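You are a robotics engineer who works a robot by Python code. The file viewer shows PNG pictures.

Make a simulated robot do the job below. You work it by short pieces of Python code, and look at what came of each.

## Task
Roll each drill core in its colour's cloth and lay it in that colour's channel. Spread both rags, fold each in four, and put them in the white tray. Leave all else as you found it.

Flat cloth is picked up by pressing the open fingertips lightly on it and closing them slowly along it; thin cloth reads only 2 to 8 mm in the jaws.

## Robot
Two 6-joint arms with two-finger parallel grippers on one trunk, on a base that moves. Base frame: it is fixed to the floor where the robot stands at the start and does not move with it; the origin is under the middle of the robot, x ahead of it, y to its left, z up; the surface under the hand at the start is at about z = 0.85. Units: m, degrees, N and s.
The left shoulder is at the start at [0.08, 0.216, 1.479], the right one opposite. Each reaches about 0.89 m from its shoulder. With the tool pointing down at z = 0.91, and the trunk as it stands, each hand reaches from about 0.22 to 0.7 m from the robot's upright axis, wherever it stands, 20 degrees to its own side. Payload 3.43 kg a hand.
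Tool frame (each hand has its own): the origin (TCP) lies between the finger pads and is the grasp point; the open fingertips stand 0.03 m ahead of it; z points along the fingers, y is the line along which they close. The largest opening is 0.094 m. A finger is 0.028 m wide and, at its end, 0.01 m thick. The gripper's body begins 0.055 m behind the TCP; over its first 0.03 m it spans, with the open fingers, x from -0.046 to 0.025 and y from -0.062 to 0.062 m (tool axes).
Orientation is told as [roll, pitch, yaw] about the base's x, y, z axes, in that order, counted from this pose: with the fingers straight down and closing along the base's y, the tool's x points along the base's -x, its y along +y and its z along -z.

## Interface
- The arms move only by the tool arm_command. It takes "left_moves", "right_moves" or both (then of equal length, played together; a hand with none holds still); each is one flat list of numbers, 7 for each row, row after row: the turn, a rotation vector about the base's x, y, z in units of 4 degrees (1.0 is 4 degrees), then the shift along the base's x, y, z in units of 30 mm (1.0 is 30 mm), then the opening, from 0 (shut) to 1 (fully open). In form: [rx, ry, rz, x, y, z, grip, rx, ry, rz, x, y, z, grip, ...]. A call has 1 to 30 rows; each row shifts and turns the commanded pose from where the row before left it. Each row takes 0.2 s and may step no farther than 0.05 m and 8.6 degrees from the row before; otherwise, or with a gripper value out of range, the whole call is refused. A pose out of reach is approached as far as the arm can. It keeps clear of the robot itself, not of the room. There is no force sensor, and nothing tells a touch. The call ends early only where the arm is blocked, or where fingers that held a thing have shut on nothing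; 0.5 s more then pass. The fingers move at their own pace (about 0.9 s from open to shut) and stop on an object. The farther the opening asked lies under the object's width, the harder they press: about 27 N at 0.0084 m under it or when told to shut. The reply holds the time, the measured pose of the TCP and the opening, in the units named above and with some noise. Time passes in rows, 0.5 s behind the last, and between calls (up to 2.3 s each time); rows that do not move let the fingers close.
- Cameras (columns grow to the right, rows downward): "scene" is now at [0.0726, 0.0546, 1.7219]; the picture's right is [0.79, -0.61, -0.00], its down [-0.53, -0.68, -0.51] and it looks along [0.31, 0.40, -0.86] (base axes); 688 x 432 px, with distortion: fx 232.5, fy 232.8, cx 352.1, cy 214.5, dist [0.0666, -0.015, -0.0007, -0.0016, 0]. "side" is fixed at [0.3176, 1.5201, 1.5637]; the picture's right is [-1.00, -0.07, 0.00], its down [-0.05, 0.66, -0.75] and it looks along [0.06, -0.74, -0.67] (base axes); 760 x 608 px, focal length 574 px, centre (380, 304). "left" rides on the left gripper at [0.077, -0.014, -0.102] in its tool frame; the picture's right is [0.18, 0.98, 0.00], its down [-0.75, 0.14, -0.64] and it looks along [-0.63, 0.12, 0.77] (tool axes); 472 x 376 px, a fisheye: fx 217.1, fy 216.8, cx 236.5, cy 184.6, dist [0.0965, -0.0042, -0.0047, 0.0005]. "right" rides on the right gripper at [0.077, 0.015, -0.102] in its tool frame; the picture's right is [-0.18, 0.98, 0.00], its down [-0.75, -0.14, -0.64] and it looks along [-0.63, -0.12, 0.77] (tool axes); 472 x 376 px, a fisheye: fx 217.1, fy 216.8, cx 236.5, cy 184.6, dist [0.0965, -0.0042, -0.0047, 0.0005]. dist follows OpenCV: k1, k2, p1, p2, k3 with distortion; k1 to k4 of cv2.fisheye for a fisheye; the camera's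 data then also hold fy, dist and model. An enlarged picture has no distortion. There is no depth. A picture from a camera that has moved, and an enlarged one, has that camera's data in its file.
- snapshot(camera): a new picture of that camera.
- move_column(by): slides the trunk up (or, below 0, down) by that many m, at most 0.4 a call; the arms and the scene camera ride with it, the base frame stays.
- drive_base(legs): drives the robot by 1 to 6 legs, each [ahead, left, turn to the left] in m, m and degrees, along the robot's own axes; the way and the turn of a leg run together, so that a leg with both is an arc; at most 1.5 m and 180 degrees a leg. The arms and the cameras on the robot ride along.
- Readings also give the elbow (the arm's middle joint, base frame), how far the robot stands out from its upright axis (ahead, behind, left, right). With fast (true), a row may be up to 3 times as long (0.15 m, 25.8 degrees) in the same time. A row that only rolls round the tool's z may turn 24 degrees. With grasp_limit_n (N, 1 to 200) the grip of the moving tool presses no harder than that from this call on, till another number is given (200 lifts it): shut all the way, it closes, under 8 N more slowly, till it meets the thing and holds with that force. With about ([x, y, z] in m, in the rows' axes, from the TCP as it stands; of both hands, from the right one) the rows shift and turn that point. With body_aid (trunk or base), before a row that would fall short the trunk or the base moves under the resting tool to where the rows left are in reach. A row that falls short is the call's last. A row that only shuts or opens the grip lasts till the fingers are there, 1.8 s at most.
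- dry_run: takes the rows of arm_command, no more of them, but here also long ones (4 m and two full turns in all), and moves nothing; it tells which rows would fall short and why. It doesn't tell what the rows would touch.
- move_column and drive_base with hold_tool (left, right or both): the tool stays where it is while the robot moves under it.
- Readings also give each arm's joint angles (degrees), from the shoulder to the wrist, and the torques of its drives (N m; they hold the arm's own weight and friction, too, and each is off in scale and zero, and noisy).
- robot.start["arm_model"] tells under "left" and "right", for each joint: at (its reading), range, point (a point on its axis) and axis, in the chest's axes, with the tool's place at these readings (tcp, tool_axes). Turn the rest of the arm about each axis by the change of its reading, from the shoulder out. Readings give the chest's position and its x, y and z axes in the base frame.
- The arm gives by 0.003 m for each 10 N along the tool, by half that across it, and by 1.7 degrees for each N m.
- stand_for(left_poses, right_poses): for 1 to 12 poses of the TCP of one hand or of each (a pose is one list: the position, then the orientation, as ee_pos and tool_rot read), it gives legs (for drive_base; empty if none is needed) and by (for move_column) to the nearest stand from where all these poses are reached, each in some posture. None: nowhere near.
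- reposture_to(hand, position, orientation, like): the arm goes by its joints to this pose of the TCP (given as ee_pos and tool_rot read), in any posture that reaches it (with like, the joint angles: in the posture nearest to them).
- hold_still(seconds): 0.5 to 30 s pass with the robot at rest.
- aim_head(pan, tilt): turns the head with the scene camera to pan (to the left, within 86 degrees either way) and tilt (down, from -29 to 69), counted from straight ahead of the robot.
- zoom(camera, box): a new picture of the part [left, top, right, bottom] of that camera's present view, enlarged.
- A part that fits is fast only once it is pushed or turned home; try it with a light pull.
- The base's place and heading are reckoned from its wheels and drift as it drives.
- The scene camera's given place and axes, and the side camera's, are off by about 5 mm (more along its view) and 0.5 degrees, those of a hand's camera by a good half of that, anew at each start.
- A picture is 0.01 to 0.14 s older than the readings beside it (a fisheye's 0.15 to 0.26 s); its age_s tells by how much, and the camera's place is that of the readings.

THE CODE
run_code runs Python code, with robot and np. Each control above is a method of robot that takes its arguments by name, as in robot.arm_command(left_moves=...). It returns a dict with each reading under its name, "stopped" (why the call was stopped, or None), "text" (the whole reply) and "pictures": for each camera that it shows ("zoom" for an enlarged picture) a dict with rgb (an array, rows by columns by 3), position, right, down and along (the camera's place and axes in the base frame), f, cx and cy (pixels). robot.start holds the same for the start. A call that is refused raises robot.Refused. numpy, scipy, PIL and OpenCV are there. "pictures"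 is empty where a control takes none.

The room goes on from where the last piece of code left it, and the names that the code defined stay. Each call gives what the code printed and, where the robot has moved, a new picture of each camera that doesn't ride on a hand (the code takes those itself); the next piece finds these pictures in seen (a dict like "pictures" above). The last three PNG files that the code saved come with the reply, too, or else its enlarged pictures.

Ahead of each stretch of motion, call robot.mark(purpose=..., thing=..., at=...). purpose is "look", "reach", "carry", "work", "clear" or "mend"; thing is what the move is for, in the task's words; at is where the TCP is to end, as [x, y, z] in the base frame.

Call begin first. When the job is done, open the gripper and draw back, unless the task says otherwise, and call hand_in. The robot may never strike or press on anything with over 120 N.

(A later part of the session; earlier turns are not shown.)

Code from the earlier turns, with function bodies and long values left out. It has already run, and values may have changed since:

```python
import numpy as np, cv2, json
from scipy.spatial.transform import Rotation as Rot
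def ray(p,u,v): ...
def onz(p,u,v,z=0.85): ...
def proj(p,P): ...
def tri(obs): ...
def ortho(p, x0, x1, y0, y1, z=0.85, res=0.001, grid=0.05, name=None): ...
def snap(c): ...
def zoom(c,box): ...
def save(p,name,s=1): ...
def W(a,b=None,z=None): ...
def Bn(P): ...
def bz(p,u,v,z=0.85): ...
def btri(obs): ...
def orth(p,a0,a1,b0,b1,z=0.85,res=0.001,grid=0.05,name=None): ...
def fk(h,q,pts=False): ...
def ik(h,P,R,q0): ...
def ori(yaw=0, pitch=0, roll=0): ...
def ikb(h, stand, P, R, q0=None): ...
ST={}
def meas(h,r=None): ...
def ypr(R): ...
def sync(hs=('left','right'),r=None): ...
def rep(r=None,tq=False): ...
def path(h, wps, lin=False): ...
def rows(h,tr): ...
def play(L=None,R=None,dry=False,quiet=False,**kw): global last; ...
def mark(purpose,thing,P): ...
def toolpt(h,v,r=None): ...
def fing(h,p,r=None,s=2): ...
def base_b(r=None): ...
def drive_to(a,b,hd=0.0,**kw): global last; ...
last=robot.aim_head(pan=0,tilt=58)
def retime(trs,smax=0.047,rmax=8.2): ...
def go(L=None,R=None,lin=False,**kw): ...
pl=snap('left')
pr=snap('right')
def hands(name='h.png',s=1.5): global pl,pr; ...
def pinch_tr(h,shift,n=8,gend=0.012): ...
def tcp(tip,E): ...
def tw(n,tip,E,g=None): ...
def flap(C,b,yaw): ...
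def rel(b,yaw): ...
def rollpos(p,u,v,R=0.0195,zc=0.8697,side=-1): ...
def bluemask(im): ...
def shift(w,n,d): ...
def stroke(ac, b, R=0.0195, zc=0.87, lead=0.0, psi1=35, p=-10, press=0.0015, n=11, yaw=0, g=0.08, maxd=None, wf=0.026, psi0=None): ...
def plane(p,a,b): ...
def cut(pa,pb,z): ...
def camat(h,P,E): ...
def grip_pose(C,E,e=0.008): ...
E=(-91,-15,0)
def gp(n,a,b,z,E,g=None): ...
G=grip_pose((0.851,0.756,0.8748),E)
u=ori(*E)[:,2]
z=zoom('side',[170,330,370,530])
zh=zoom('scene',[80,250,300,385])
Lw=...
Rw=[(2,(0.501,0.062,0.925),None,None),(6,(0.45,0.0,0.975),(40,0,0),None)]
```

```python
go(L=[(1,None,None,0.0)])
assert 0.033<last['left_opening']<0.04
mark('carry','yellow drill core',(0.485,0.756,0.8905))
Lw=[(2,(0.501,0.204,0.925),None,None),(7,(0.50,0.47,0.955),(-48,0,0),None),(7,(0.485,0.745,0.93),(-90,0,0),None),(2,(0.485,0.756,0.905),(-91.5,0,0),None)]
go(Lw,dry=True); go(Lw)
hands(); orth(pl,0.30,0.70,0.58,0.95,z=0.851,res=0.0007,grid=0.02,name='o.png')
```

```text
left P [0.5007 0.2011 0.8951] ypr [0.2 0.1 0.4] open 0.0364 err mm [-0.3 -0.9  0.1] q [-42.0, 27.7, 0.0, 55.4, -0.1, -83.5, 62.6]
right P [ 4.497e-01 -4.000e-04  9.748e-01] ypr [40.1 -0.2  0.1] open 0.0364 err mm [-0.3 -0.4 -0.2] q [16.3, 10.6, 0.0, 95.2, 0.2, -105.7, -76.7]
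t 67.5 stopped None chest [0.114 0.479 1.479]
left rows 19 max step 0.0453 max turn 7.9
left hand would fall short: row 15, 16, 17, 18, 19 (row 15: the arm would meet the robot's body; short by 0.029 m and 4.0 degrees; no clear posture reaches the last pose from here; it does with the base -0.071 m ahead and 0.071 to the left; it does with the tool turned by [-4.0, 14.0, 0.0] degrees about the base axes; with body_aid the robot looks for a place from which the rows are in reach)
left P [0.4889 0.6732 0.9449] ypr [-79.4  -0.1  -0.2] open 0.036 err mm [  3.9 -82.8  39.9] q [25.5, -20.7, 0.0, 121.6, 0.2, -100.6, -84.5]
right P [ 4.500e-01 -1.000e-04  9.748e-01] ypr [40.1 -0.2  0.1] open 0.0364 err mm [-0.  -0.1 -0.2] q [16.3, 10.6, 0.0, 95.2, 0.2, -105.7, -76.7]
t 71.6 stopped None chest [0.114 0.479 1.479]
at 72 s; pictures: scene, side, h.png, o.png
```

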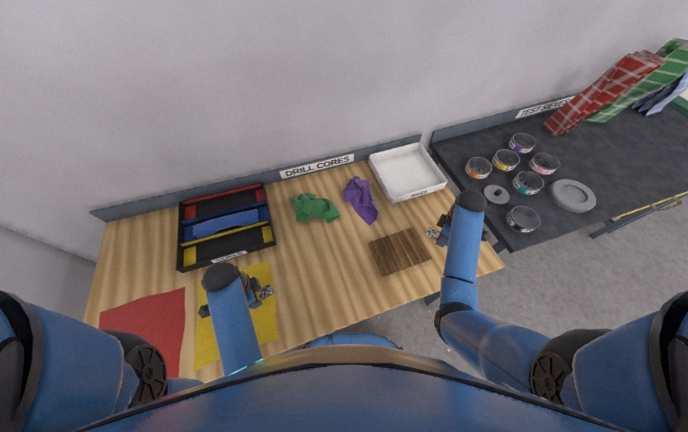

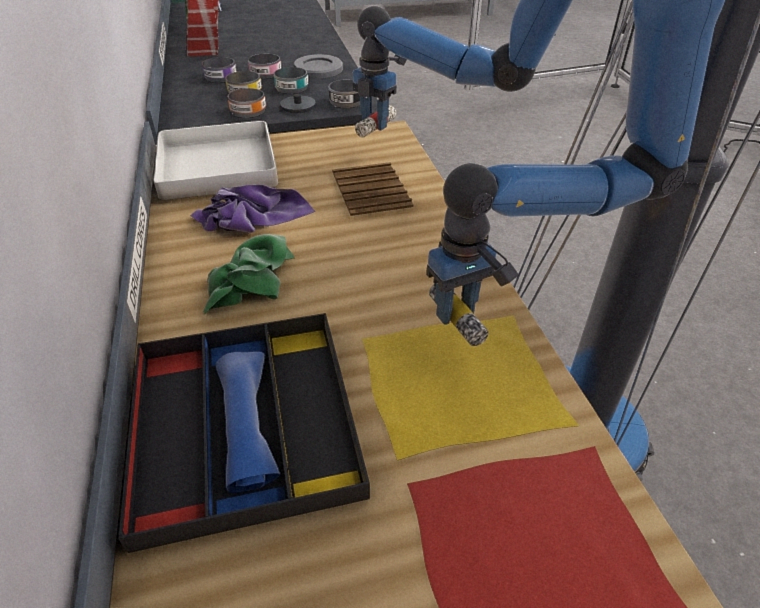

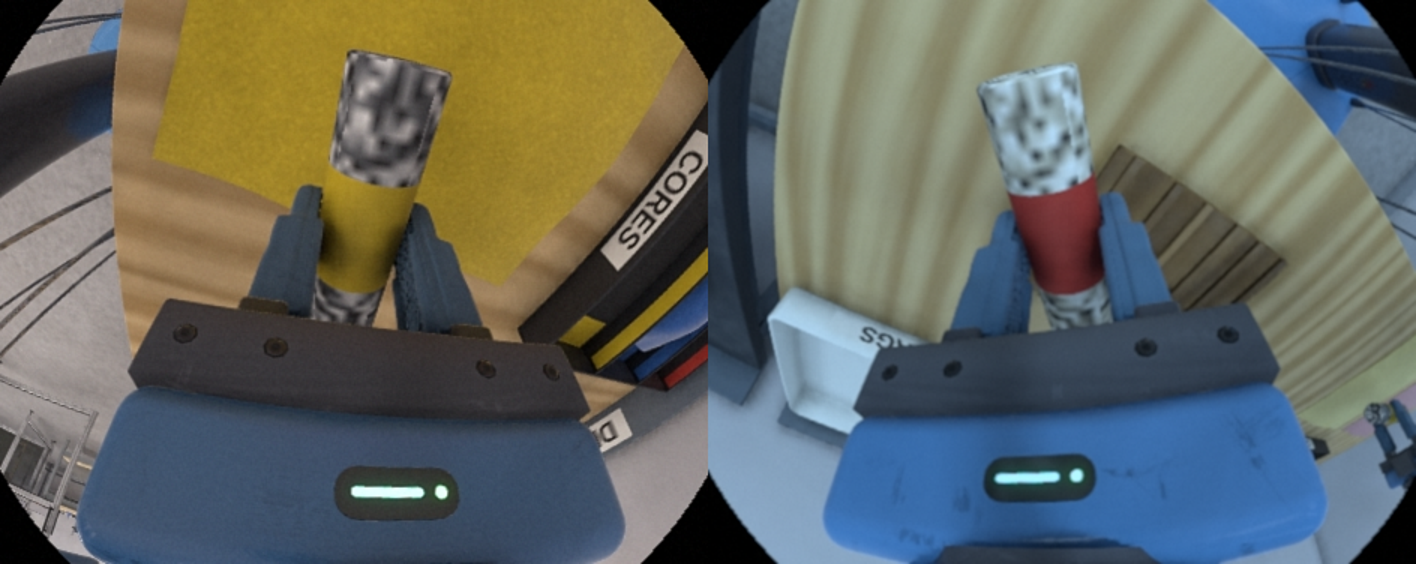

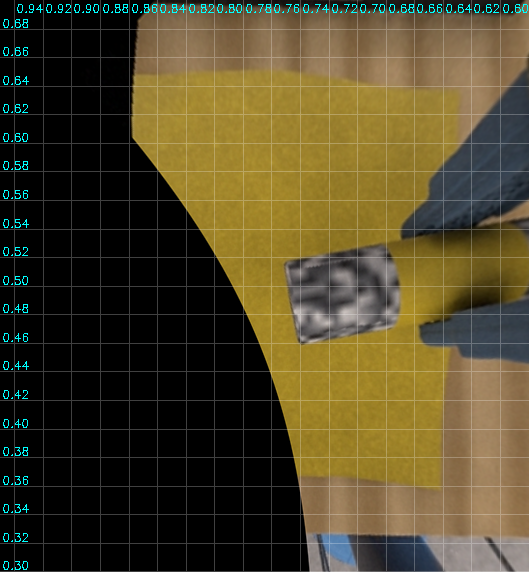

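```python
_play=play
def play(L=None,R=None,dry=False,force=False,quiet=False,**kw):
    if dry: return _play(L,R,dry=True,**kw)
    trs={h:list(t) for h,t in (('left',L),('right',R)) if t is not None}
    n=max(len(t) for t in trs.values())
    for h in trs: trs[h]+= [trs[h][-1]]*(n-len(trs[h]))
    k=int(np.ceil(n/29))
    a={h+'_moves':[float(x) for x in rows(h,trs[h][k-1::k]+([trs[h][-1]] if n%k else [])).ravel()] for h in trs}
    t=robot.dry_run(**a)['text']
    if 'every row is in reach' not in t and not force: raise ValueError(t)
    ok=_play(L,R,quiet=quiet,**kw)
    for h in trs:
        if np.linalg.norm(meas(h)[0]-ST[h]['P'])>0.012: print('FELL SHORT',h,last['text']); sync([h]); ok=False
    return ok
sync(['left'])
sc=snap('scene'); save(sc,'z.png',2)
for uv in [(0,240),(50,255),(90,268)]:
    o,d=ray(sc,*uv); o=Bn(o); d=Bn(d); print((o+d*(1.03-o[0])/d[0]).round(3))
print(bz(sc,105,222),bz(sc,88,300))
```

```text
[1.03  1.498 0.904]
[1.03  1.484 0.752]
[1.03  1.478 0.584]
[1.0405 1.2192 0.85  ] [0.7117 1.2213 0.85  ]
at 72 s; pictures: z.png
```

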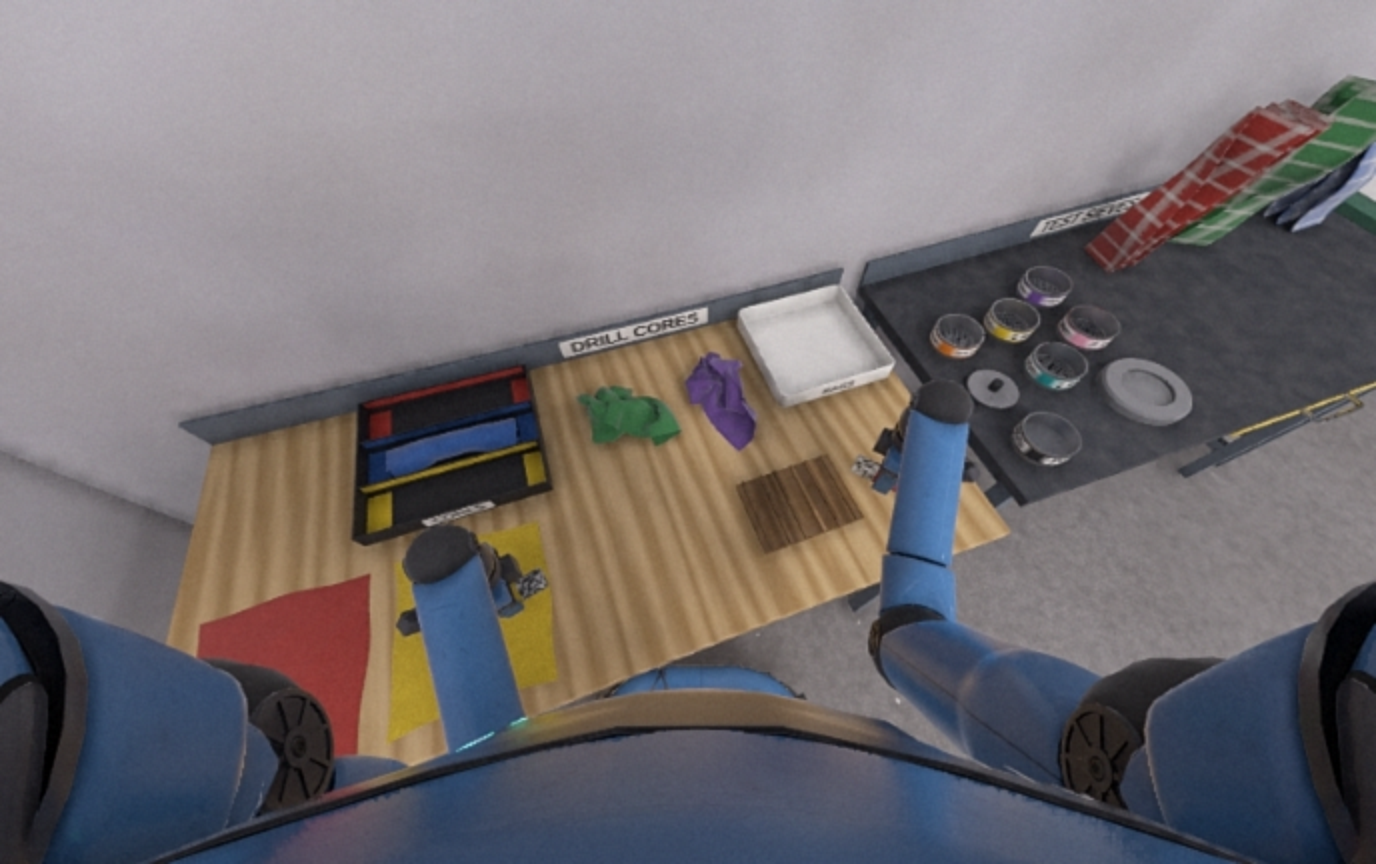

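```python
mark('carry','yellow drill core',(0.485,0.756,0.8905))
drive_to(0.04,0.76,0,hold_tool='left')
hands(); a=orth(pl,0.30,0.70,0.58,0.95,z=0.851,res=0.0007,grid=0.02)
zh=zoom('scene',[200,190,420,330]); b=orth(zh,0.3,0.70,0.58,1.25,z=0.851,res=0.0007,grid=0.02); save(np.hstack([b,a]),'o.png')
sc=snap('scene')
```

```text
left P [0.4915 0.6615 0.9441] ypr [-79.7  -0.1  -0.3] open 0.036 err mm [0. 0. 0.] q [-39.2, 19.3, 0.0, 77.5, 0.1, -96.5, -39.9]
right P [0.5227 0.4135 0.9744] ypr [59.9 -0.1  0.2] open 0.0364 err mm [0. 0. 0.] q [16.3, 10.6, 0.0, 95.2, 0.2, -105.7, -76.7]
t 78.0 stopped None chest [0.045 0.751 1.479]
base [ 0.0448  0.7511 -0.6   ]
at 78 s; pictures: scene, side, h.png, o.png
```

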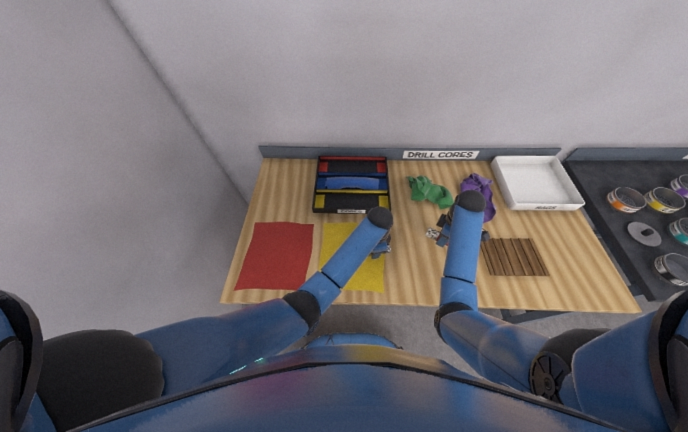

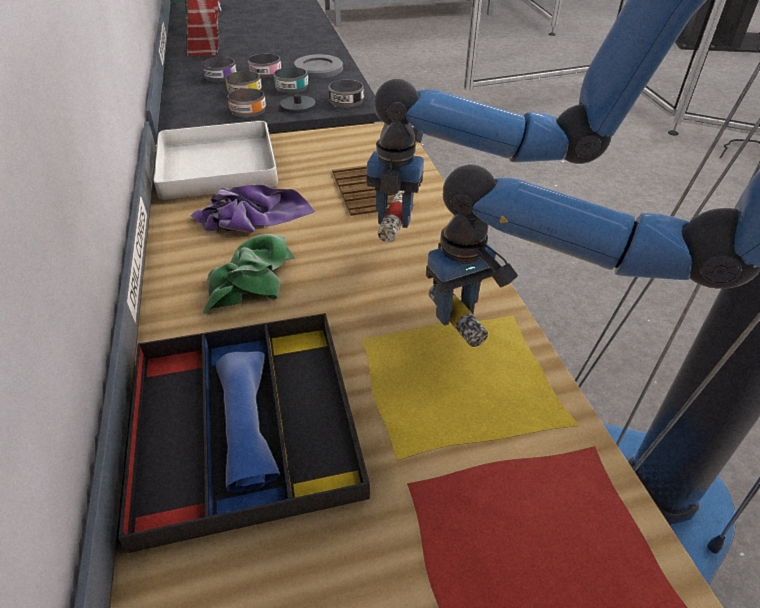

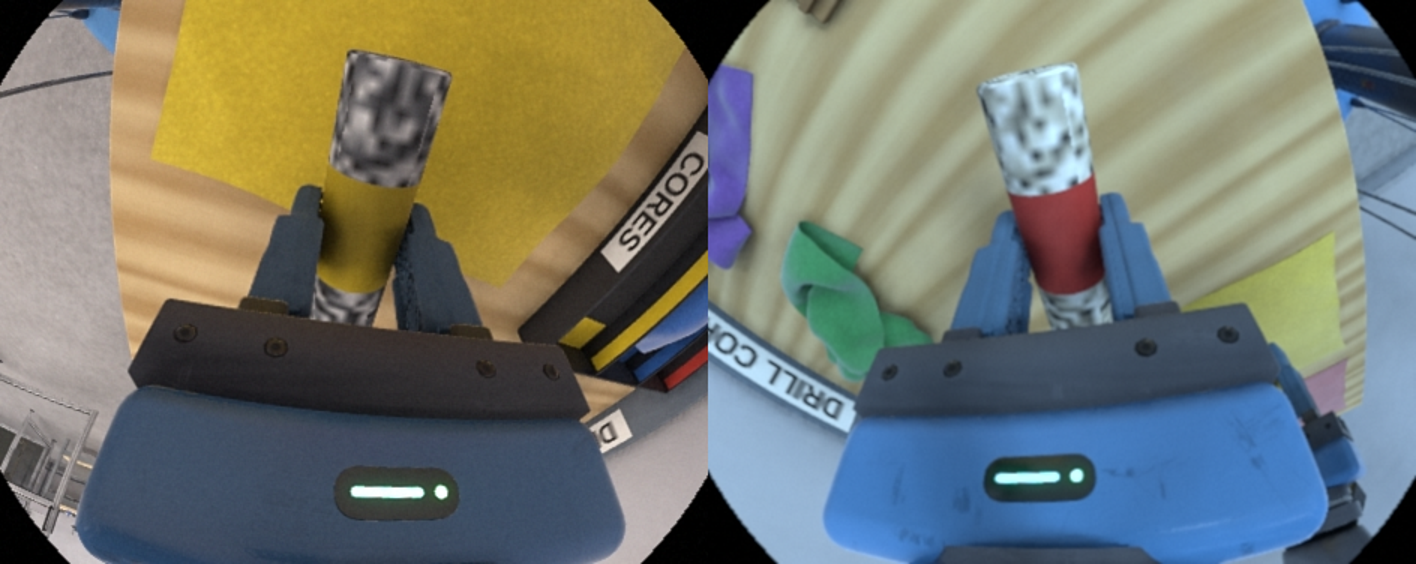

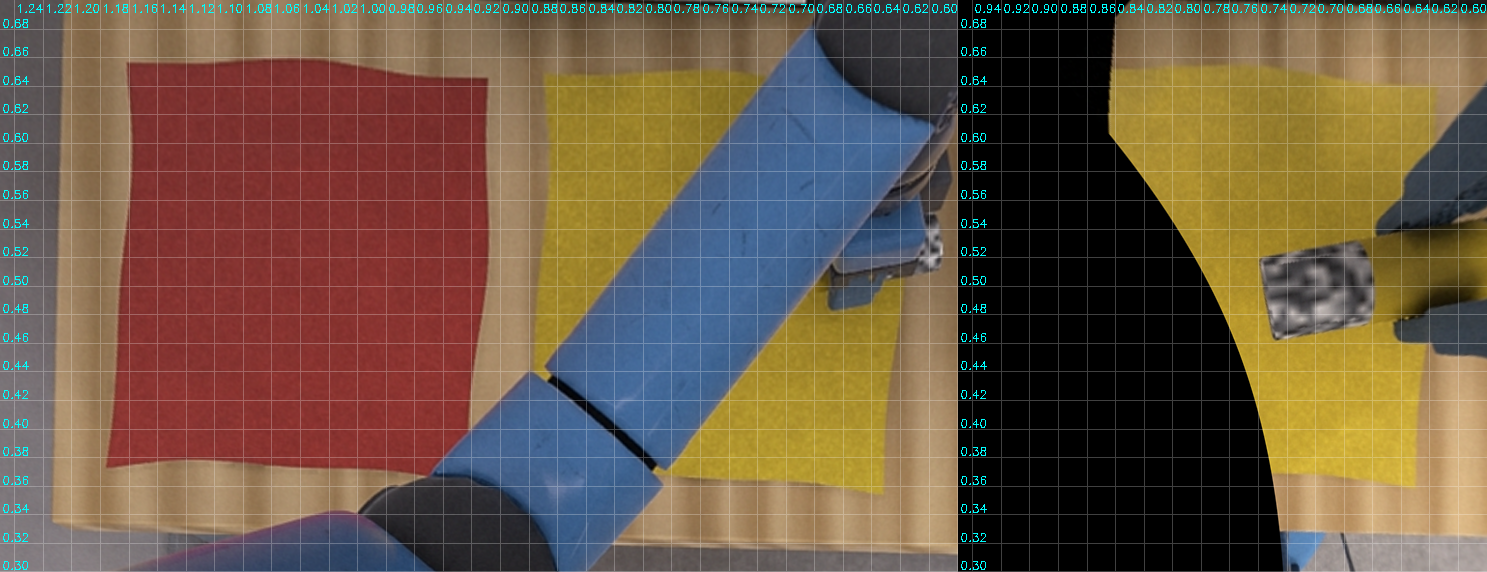

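```python
E=(-91.5,0,0)
go(L=[(4,(0.487,0.745,0.912),E,None),(3,(0.487,0.748,0.8905),E,None)],quiet=True)
mark('clear','yellow drill core',(0.42,0.93,0.945))
go(L=[(2,None,None,0.05),(1,None,None,None),(3,(0.487,0.752,0.932),None,None),(6,(0.42,0.93,0.945),None,0.044)],
   R=[(5,None,None,None),(7,(0.49,0.60,0.965),(88,0,0),None)])
mark('carry','red drill core',(0.495,1.045,0.8905))
drive_to(0.045,1.02,-1)
hands(); zh=zoom('scene',[270,190,490,330]); b=orth(zh,0.3,0.70,0.58,1.25,z=0.851,res=0.0007,grid=0.02); a=orth(pl,0.30,0.70,0.9,1.25,z=0.851,res=0.0007,grid=0.02); save(np.hstack([b,a]),'o.png')
```

```text
left P [0.4186 0.9305 0.9461] ypr [-91.4  -0.2   0.2] open 0.0441 err mm [-1.4  0.5  1.1] q [-6.4, -9.6, 0.0, 112.7, -0.2, -102.9, -84.4]
right P [0.4894 0.6003 0.9655] ypr [87.7  0.  -0. ] open 0.0364 err mm [-0.6  0.3  0.5] q [-10.7, 3.3, 0.0, 102.6, 0.0, -105.9, -77.6]
t 83.7 stopped None chest [0.044 0.751 1.479]
left P [0.4209 1.1914 0.9458] ypr [-92.1  -0.2   0.1] open 0.0441 err mm [0. 0. 0.] q [-6.5, -9.6, 0.0, 112.7, -0.2, -102.9, -84.3]
right P [0.4876 0.86   0.966 ] ypr [87.   0.  -0.1] open 0.0364 err mm [0. 0. 0.] q [-10.7, 3.4, 0.0, 102.6, 0.0, -105.9, -77.7]
t 86.3 stopped None chest [0.044 1.018 1.479]
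base [ 0.0441  1.0177 -1.1   ]
at 86 s; pictures: scene, side, h.png, o.png
```

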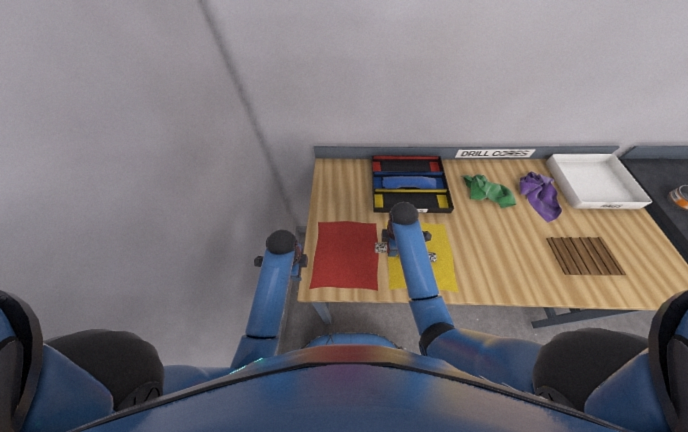

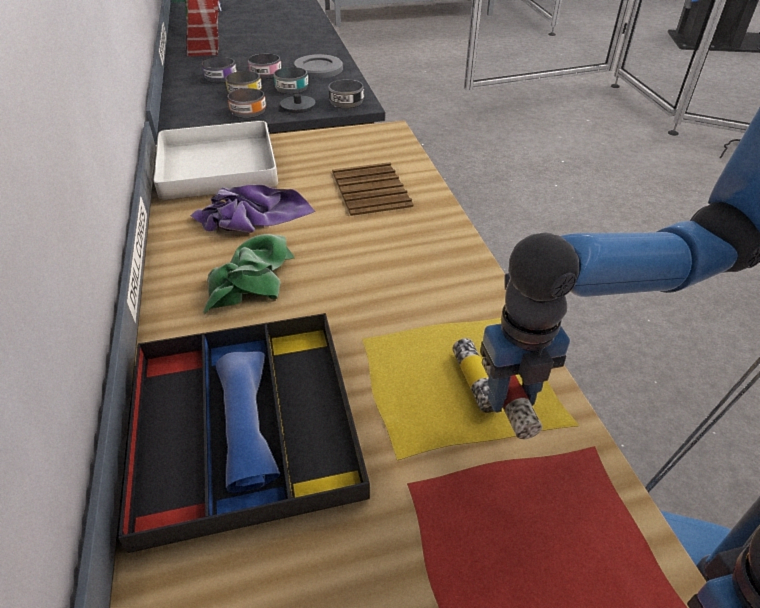

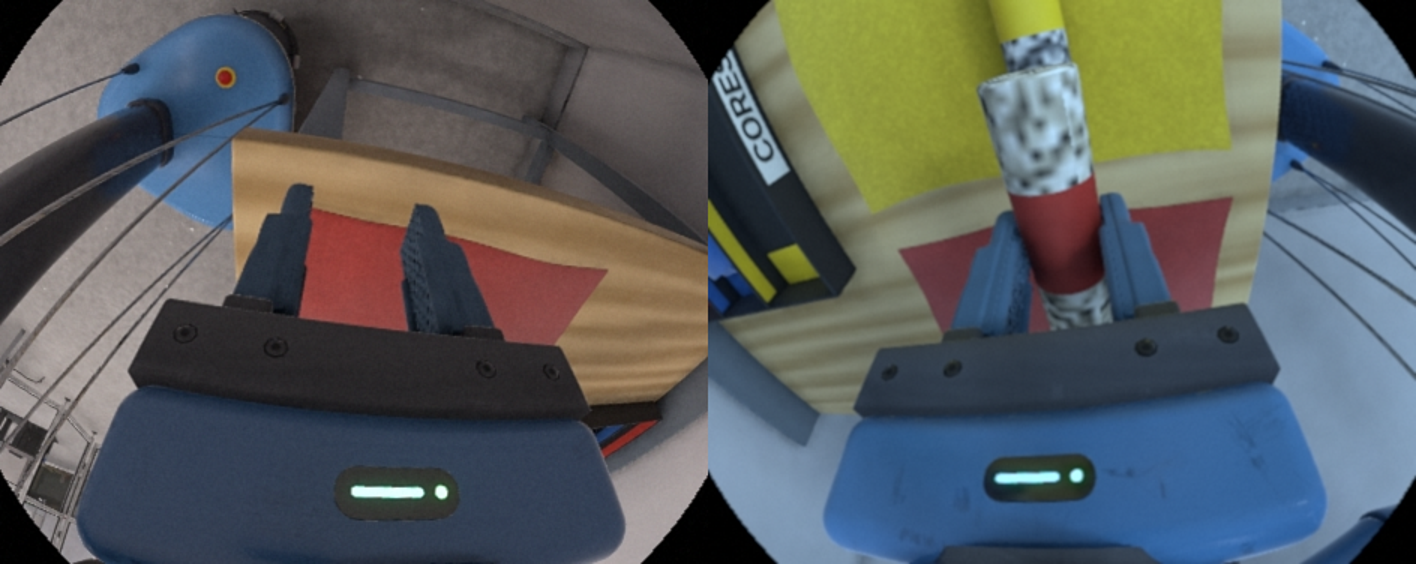

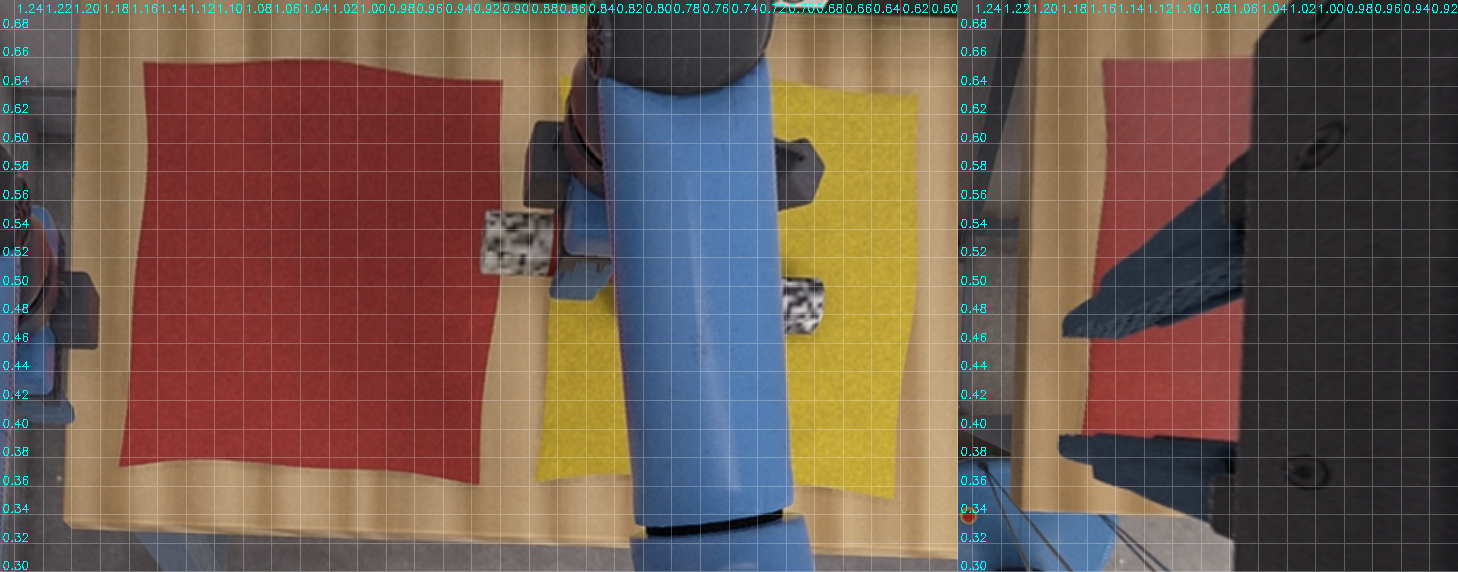

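```python
ER=(87.5,0,0); EL=(-92.5,0,0)
mark('carry','red drill core',(0.499,1.031,0.8905))
go(R=[(5,(0.498,1.02,0.92),ER,None),(3,(0.499,1.031,0.8905),ER,None)],quiet=True)
mark('clear','red drill core',(0.497,1.03,0.93))
go(R=[(2,None,None,0.05),(1,None,None,None)],quiet=True)
mark('reach','near edge of the red cloth',(0.404,0.95,0.88))
go([(5,None,None,None),(5,(0.413,1.12,0.897),EL,0.044)],
   [(3,(0.497,1.027,0.93),None,None),(4,(0.435,0.965,0.93),None,0.046),(3,(0.404,0.95,0.897),None,0.044)])
hands()
a=orth(pl,0.32,0.58,0.88,1.22,z=0.851,res=0.0005,grid=0.02); b=orth(pr,0.32,0.58,0.88,1.22,z=0.851,res=0.0005,grid=0.02)
save(np.hstack([a,b]),'o.png')
```

```text
left P [0.4127 1.1189 0.8973] ypr [-92.6  -0.2  -0.1] open 0.0441 err mm [-0.3 -1.1  0.3] q [-20.0, -8.3, 0.0, 102.7, 0.0, -94.2, -71.3]
right P [0.4032 0.9493 0.8966] ypr [87.5 -0.1 -0.1] open 0.0444 err mm [-0.8 -0.7 -0.4] q [-29.3, -5.4, 0.0, 99.8, -0.1, -94.3, -59.5]
t 92.3 stopped None chest [0.044 1.016 1.479]
at 92 s; pictures: scene, side, h.png, o.png
```

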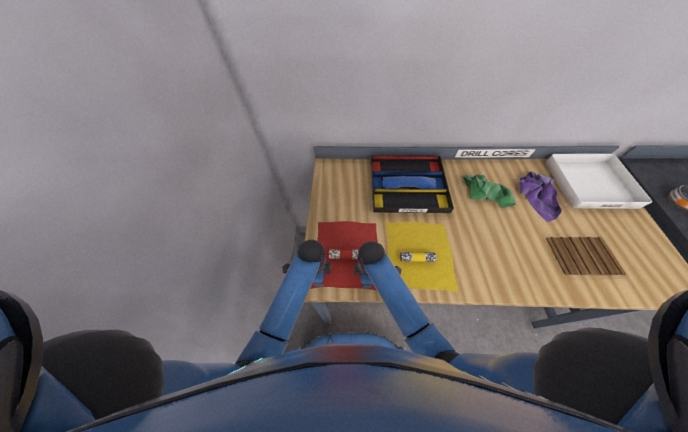

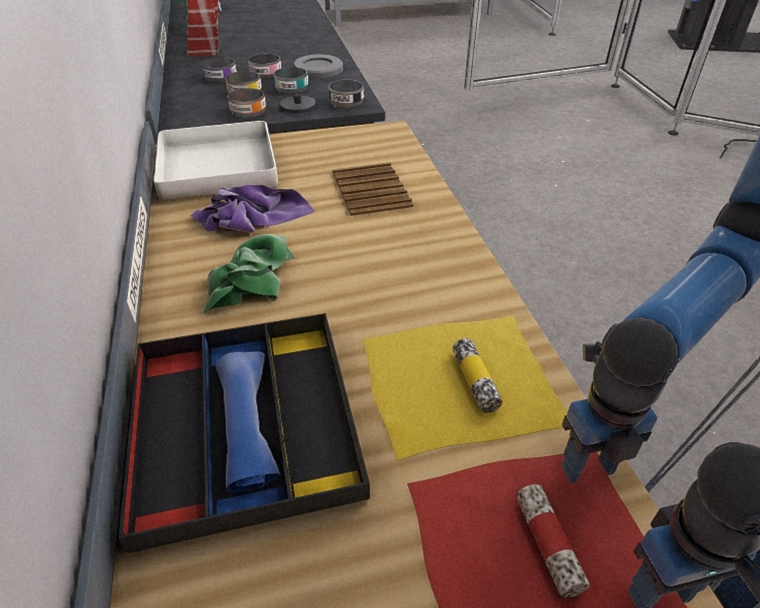

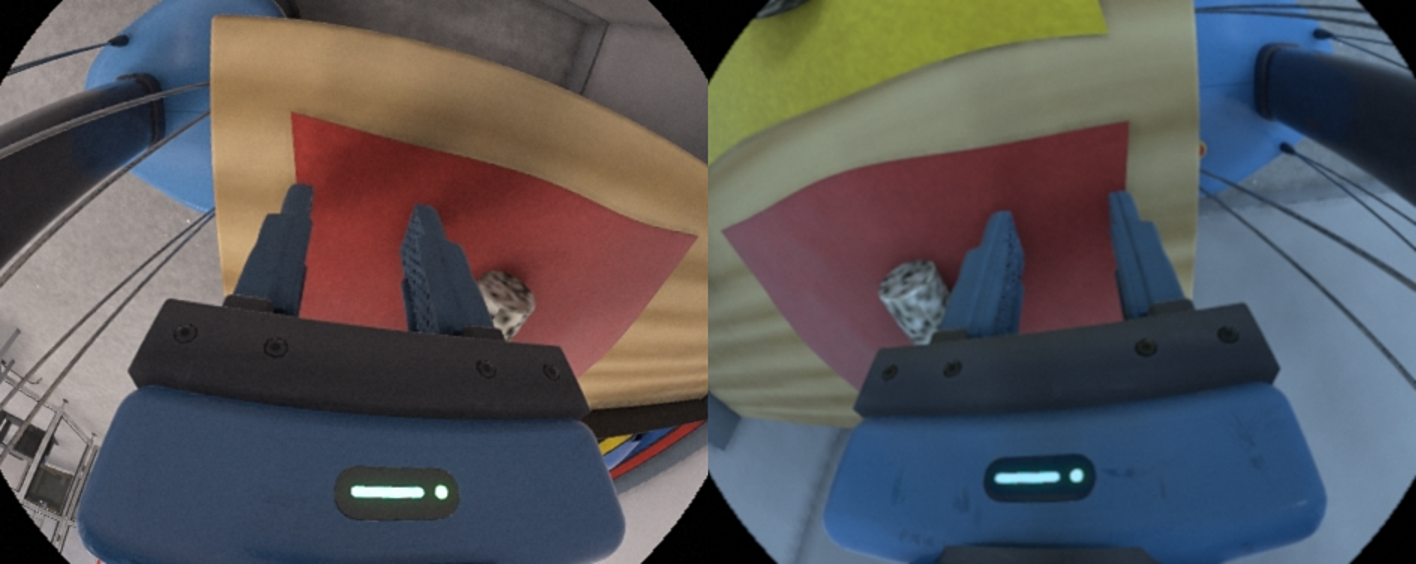

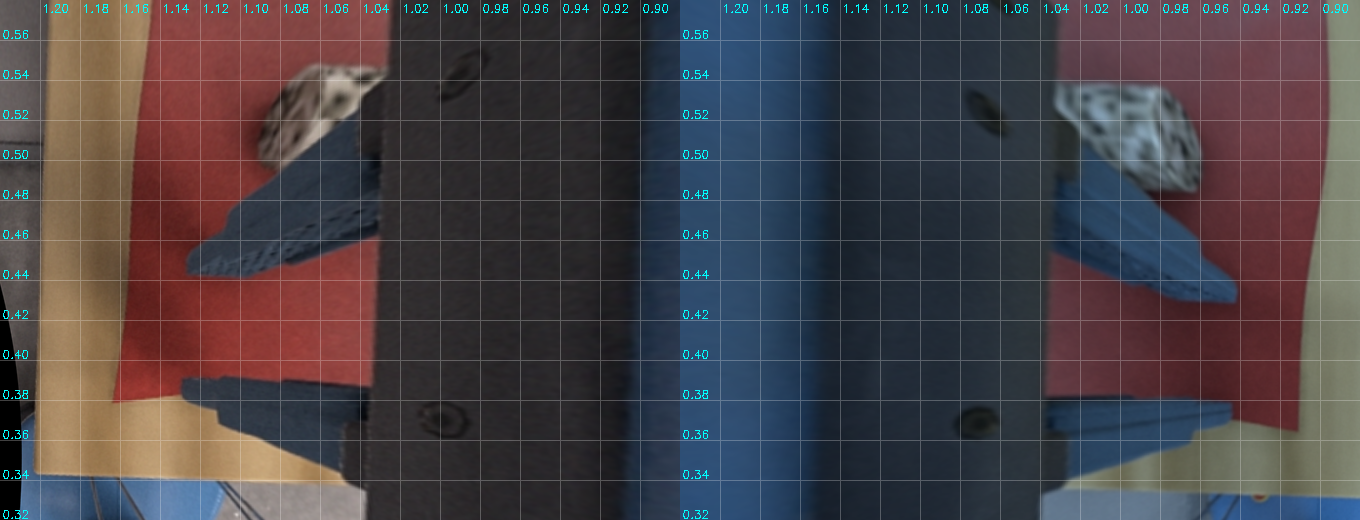

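```python
def loc(wps,C,ang):
    # wps given about the core's centre (a, b offsets; z absolute; yaw relative), turned by ang
    Rz=Rot.from_euler('z',ang,degrees=True).as_matrix(); out=[]
    for n,P,E,g in wps:
        P2=None if P is None else Rz@np.array(P,float)+[C[0],C[1],0]
        E2=None
        if E is not None:
            E=(list(np.atleast_1d(E))+[0,0])[:3]; E2=ypr(Rz@ori(*E)); E2[0]+=360*round((E[0]+ang-E2[0])/360)
        out.append((n,P2,E2,g))
    return out
def pinch_tr(h,shift,n=8,gend=0.012):
    s=ST[h]; shift=np.array(shift,float)
    gs=list(np.linspace(s['g'],gend,n+1)[1:])+[0,0,0]
    fr=[(s['g']-max(g,0.004))/(s['g']-0.004) for g in gs]
    return [(s['P']+shift*f,s['R'],g) for f,g in zip(fr,gs)]
def down(h,z=0.879,d=(0,0)):
    P=ST[h]['P']+[d[0],d[1],0]; return [(2,(P[0],P[1],z+0.005),None,None),(2,(P[0],P[1],z),None,None)]
go(down('left',0.8793),down('right',0.8797),quiet=True); rep(tq=True)
mark('work','red cloth over the red drill core',(0.54,1.03,0.917))
sh=Rot.from_euler('z',-2.5,degrees=True).apply([0.018,0,0])
play(pinch_tr('left',sh),pinch_tr('right',sh))
hands()
assert min(last['left_opening'],last['right_opening'])>0.0015
C=(0.505,1.031)
go(loc(flap(0,0.085,-90),C,-2.5),loc(flap(0,-0.085,90),C,-2.5))
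hands('h2.png'); z=zoom('scene',[300,205,400,285]); save(z,'z2.png')
```

```text
left P [0.4129 1.1188 0.882 ] ypr [-92.7  -0.1  -0. ] open 0.0444 err mm [-0.1 -1.2  2.7] q [-19.9, -7.9, 0.0, 99.5, 0.0, -91.6, -71.4] tq [-0.13, 5.59, -0.3, 3.86, -0.02, 0.24, 0.02]
right P [0.4039 0.9491 0.8815] ypr [87.6  0.  -0. ] open 0.0434 err mm [-0.1 -0.9  1.8] q [-29.1, -5.1, 0.0, 96.7, 0.0, -91.6, -59.8] tq [-1.23, 5.6, -0.71, 4.81, 0.11, 0.02, 0.1]
t 94.1 stopped None chest [0.043 1.016 1.479]
left P [0.43   1.1181 0.8821] ypr [-92.7   0.1   0. ] open 0.0028 err mm [-0.9 -1.1  2.8] q [-18.8, -5.1, 0.0, 96.8, 0.1, -91.8, -72.6]
right P [0.4205 0.9485 0.8816] ypr [87.6  0.1  0.2] open 0.0032 err mm [-1.5 -0.7  1.9] q [-27.6, -2.7, 0.0, 94.2, 0.2, -91.5, -61.3]
t 96.5 stopped None chest [0.042 1.016 1.479]
left P [0.5434 1.1134 0.9173] ypr [-92.9  19.9   1.2] open 0.0028 err mm [-0.5 -1.   0.4] q [-12.6, 24.5, 0.0, 62.4, 3.8, -106.4, -78.3]
right P [0.5366 0.9439 0.917 ] ypr [87.3 19.9  1. ] open 0.0024 err mm [ 0.  -0.6  0.1] q [-17.6, 26.4, 0.0, 59.3, 6.6, -104.5, -70.7]
t 99.2 stopped None chest [0.044 1.016 1.479]
at 99 s; pictures: scene, side, h.png, h2.png, z2.png
```

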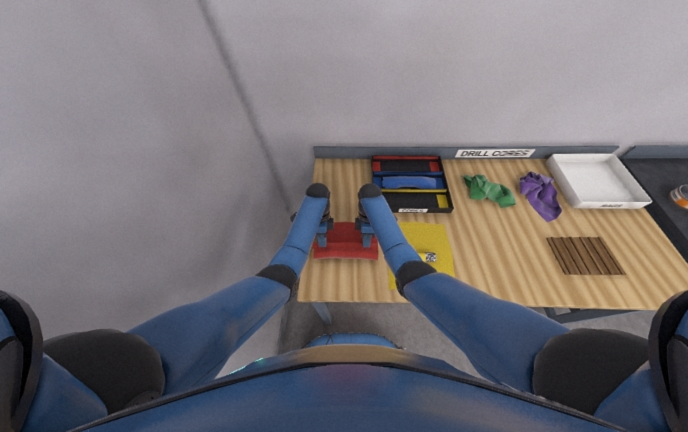

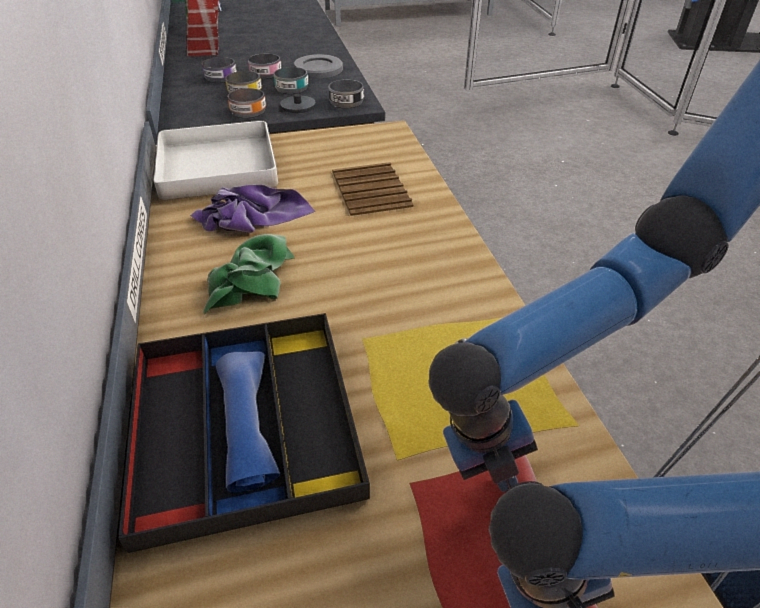

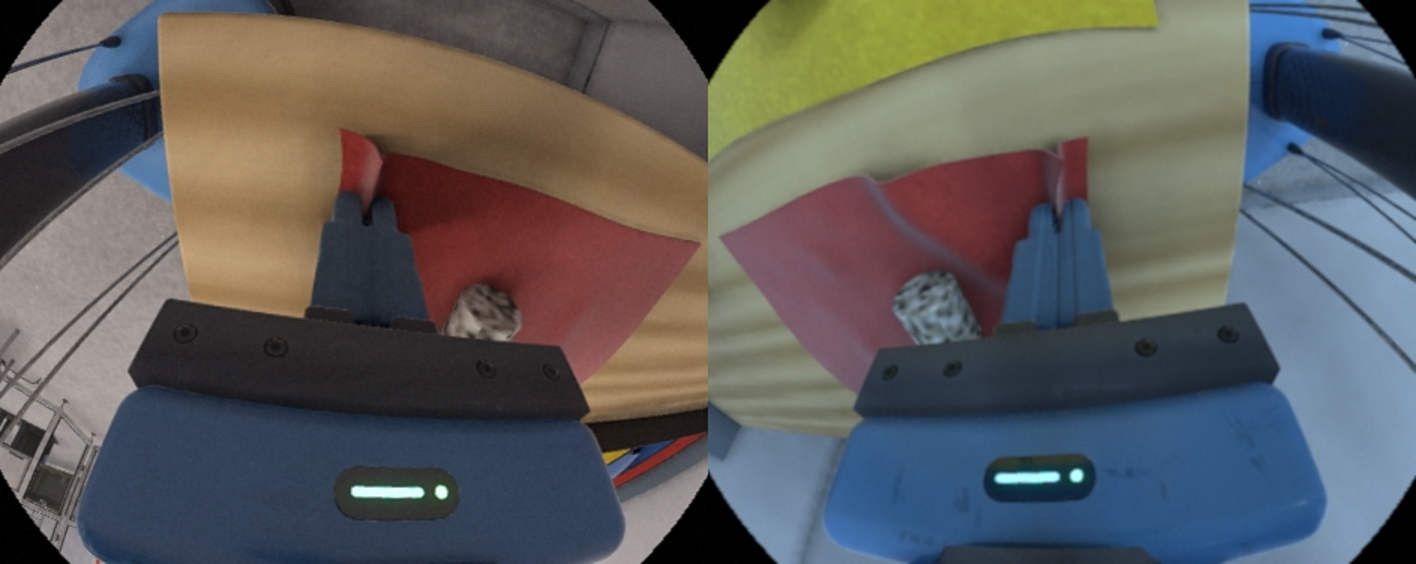

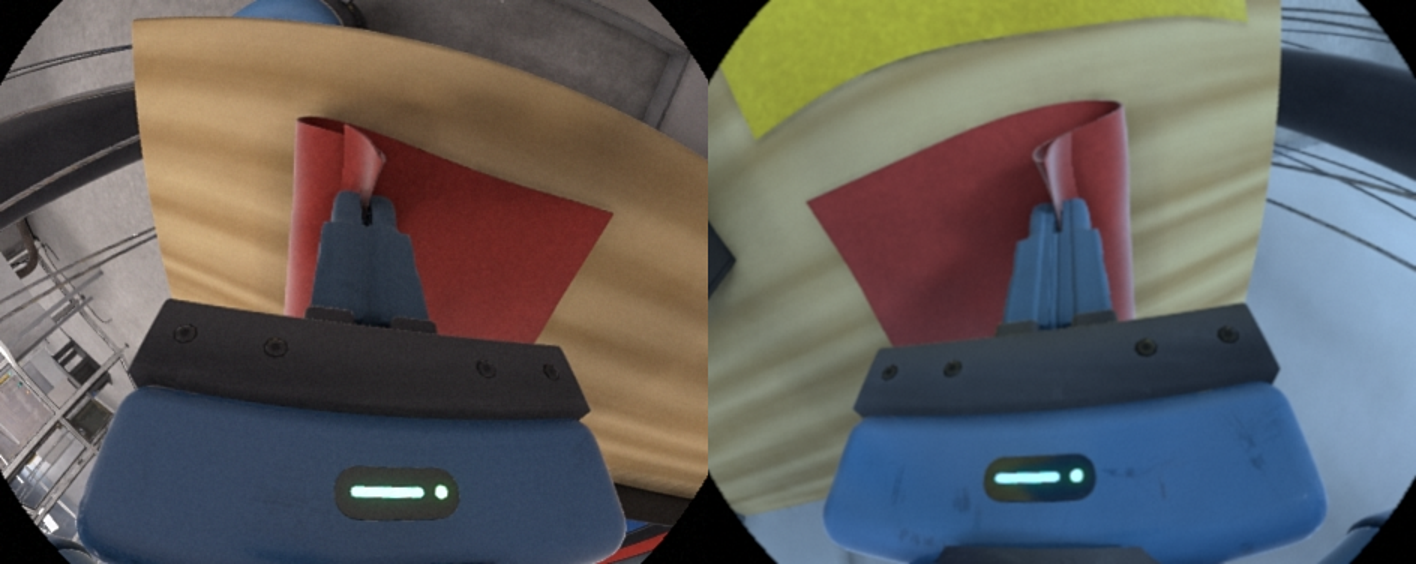

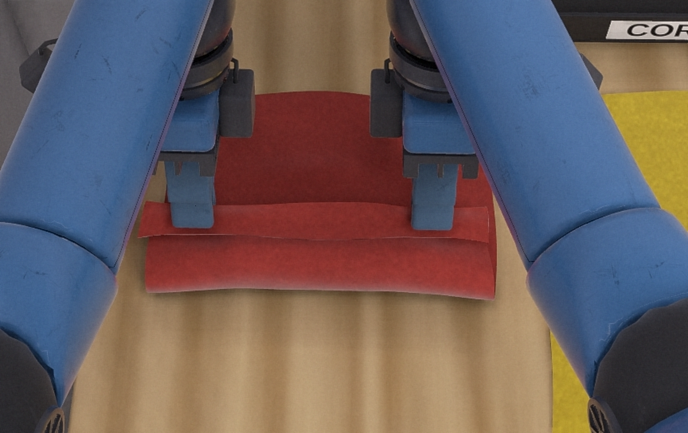

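```python
def rel(b,yaw): return [tw(2,(0.035,b,0.887),(yaw,20,0),0.024),tw(2,(0.048,b,0.900),(yaw,18,0),0.03),tw(2,(0.053,b,0.93),(yaw,10,0),0.035)]
mark('clear','red cloth',(0.463,1.033,0.945))
go(loc(rel(0.085,-90)+[(5,(0.0,0.04,0.965),(-40,0,0),0.07),(4,(-0.042,0,0.94),(0,-5,0),0.08)],C,-2.5),
   loc(rel(-0.085,90)+[(5,(0.03,-0.17,0.96),(90,0,0),0.06),(4,(0.02,-0.20,0.95),(90,-10,0),0.064)],C,-2.5))
hands(); z=zoom('side',[440,440,650,608]); save(z,'z.png')
def cmask(im,c):
    h=cv2.cvtColor(im,cv2.COLOR_RGB2HSV).astype(int); H,S=h[...,0],h[...,1]
    if c=='red': return ((H<7)|(H>168))&(S>70)
    if c=='green': return (H>45)&(H<95)&(S>50)
    if c=='purple': return (H>120)&(H<150)&(S>50)
def rear(p,m,us,v0=60,**kw):
    for u in us:
        v=np.argmax(m[v0:,u])+v0-0.5; print(u,v,*rollpos(p,u,v,**kw))
rear(pl,cmask(pl['rgb'],'red'),(135,150,195,215,235,255,275,325,345))
```

```text
left P [0.4625 1.0323 0.9403] ypr [-2.4 -4.7 -0.1] open 0.0798 err mm [-0.6 -0.5  0.3] q [-30.5, 2.8, 0.0, 98.6, -2.4, -97.3, 29.1]
right P [0.5164 0.8296 0.9494] ypr [ 87.6 -10.1  -0.3] open 0.0651 err mm [ 0.1 -0.7 -0.6] q [-6.5, 1.3, 0.0, 101.5, -1.2, -92.7, -82.6]
t 103.5 stopped None chest [0.044 1.016 1.479]
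135 120.5 0.4958 0.9378
150 123.5 0.4978 0.9524
195 129.5 0.4997 0.9954
215 132.5 0.5005 1.0142
235 135.5 0.5011 1.0331
255 139.5 0.5026 1.0525
275 142.5 0.5028 1.0722
325 149.5 0.5017 1.1251
345 154.5 0.5035 1.15
at 104 s; pictures: scene, side, h.png, z.png
```

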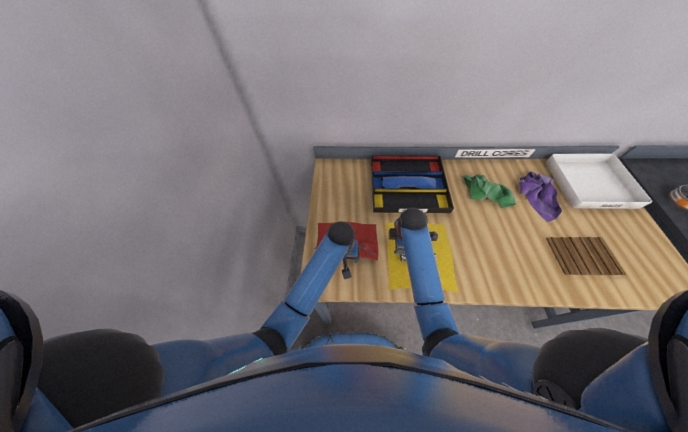

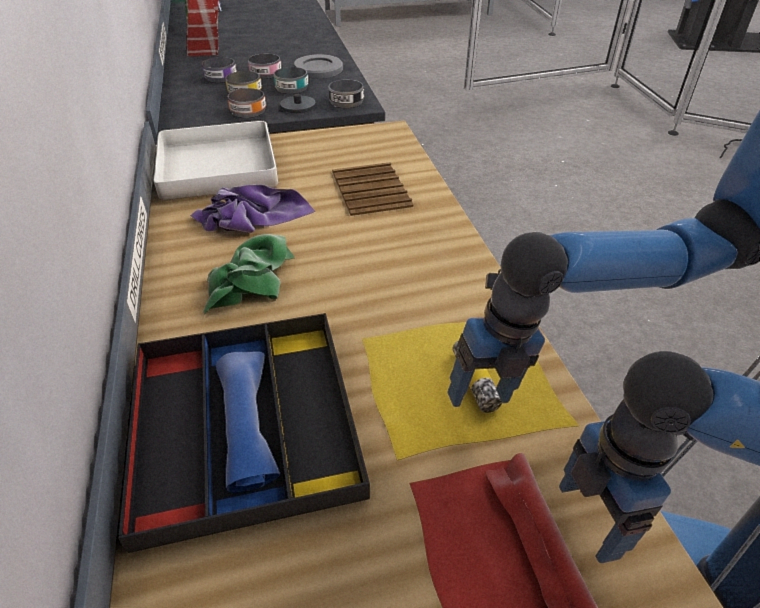

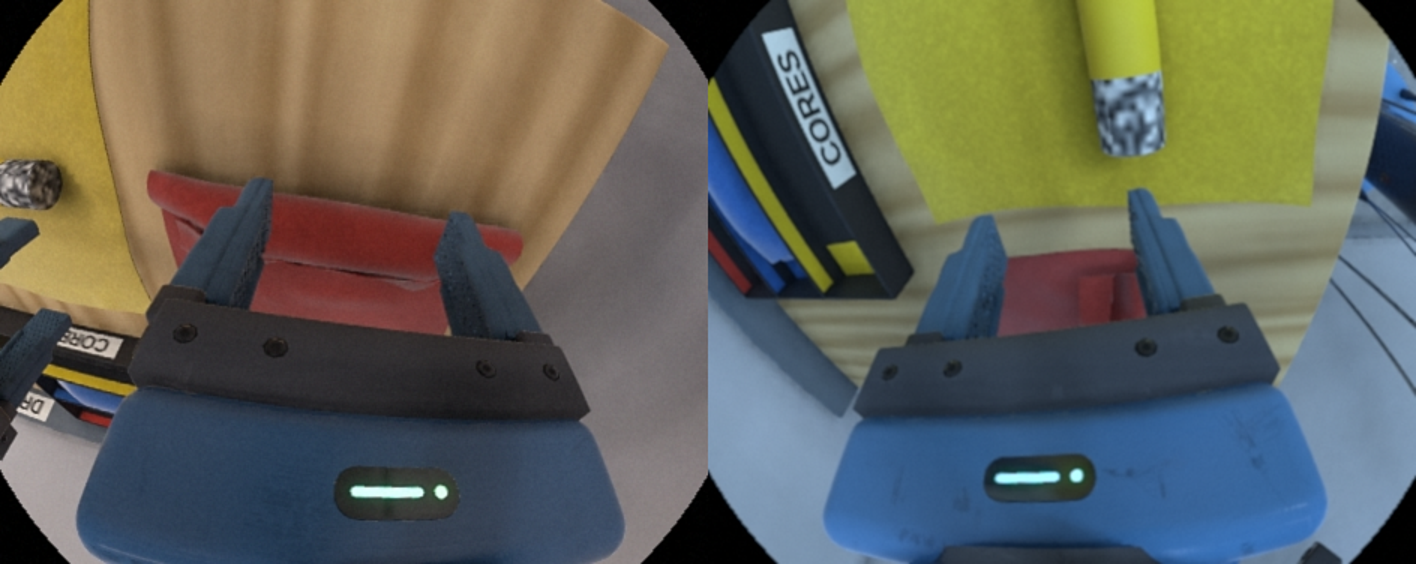

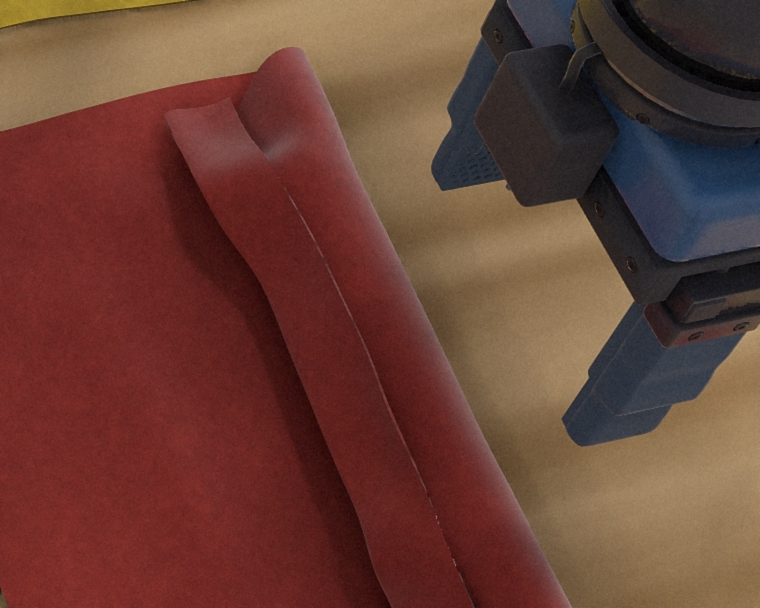

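```python
C=(0.504,1.031)
sk,d=stroke(0,0,R=0.0195,zc=0.870,lead=0.0,psi1=40,n=13); nx,_=stroke(d,0)
wp=loc([shift(sk[0],4,(-0.010,0,0.002)),shift(sk[0],1,(0,0,0))]+sk[1:]+[shift(sk[-1],2,(0.002,0,0.022)),shift(nx[0],4,(-0.012,0,0.045))],C,-2.5)
print(d); mark('work','roll the red drill core in its cloth',wp[-3][1])
go(L=wp)
hands(); z=zoom('side',[390,440,600,608]); save(z,'z.png')
rear(pl,cmask(pl['rgb'],'red'),(135,150,195,215,235,255,275,325,345),R=0.0205,zc=0.871)
orth(pl,0.50,0.70,0.87,1.19,z=0.851,res=0.0004,grid=0.02,name='o.png')
```

```text
0.0736474885794452
left P [0.5275 1.029  0.9394] ypr [-2.5 -9.9 -0.5] open 0.0798 err mm [-0.9 -0.9  0.5] q [-27.3, 9.2, 0.0, 90.0, -4.2, -90.3, 25.9]
right P [0.5157 0.8292 0.9496] ypr [ 87.6 -10.1  -0.3] open 0.0651 err mm [-0.6 -1.1 -0.4] q [-6.4, 1.2, 0.0, 101.6, -1.2, -92.8, -82.7]
t 108.8 stopped None chest [0.044 1.016 1.479]
135 122.5 0.5719 0.9321
150 124.5 0.5727 0.9473
195 131.5 0.5756 0.9911
215 133.5 0.5752 1.0102
235 137.5 0.5769 1.0296
255 140.5 0.5773 1.0491
275 143.5 0.5774 1.0692
325 154.5 0.581 1.1251
345 59.5 0.487 1.0975
at 109 s; pictures: scene, side, h.png, z.png, o.png
```

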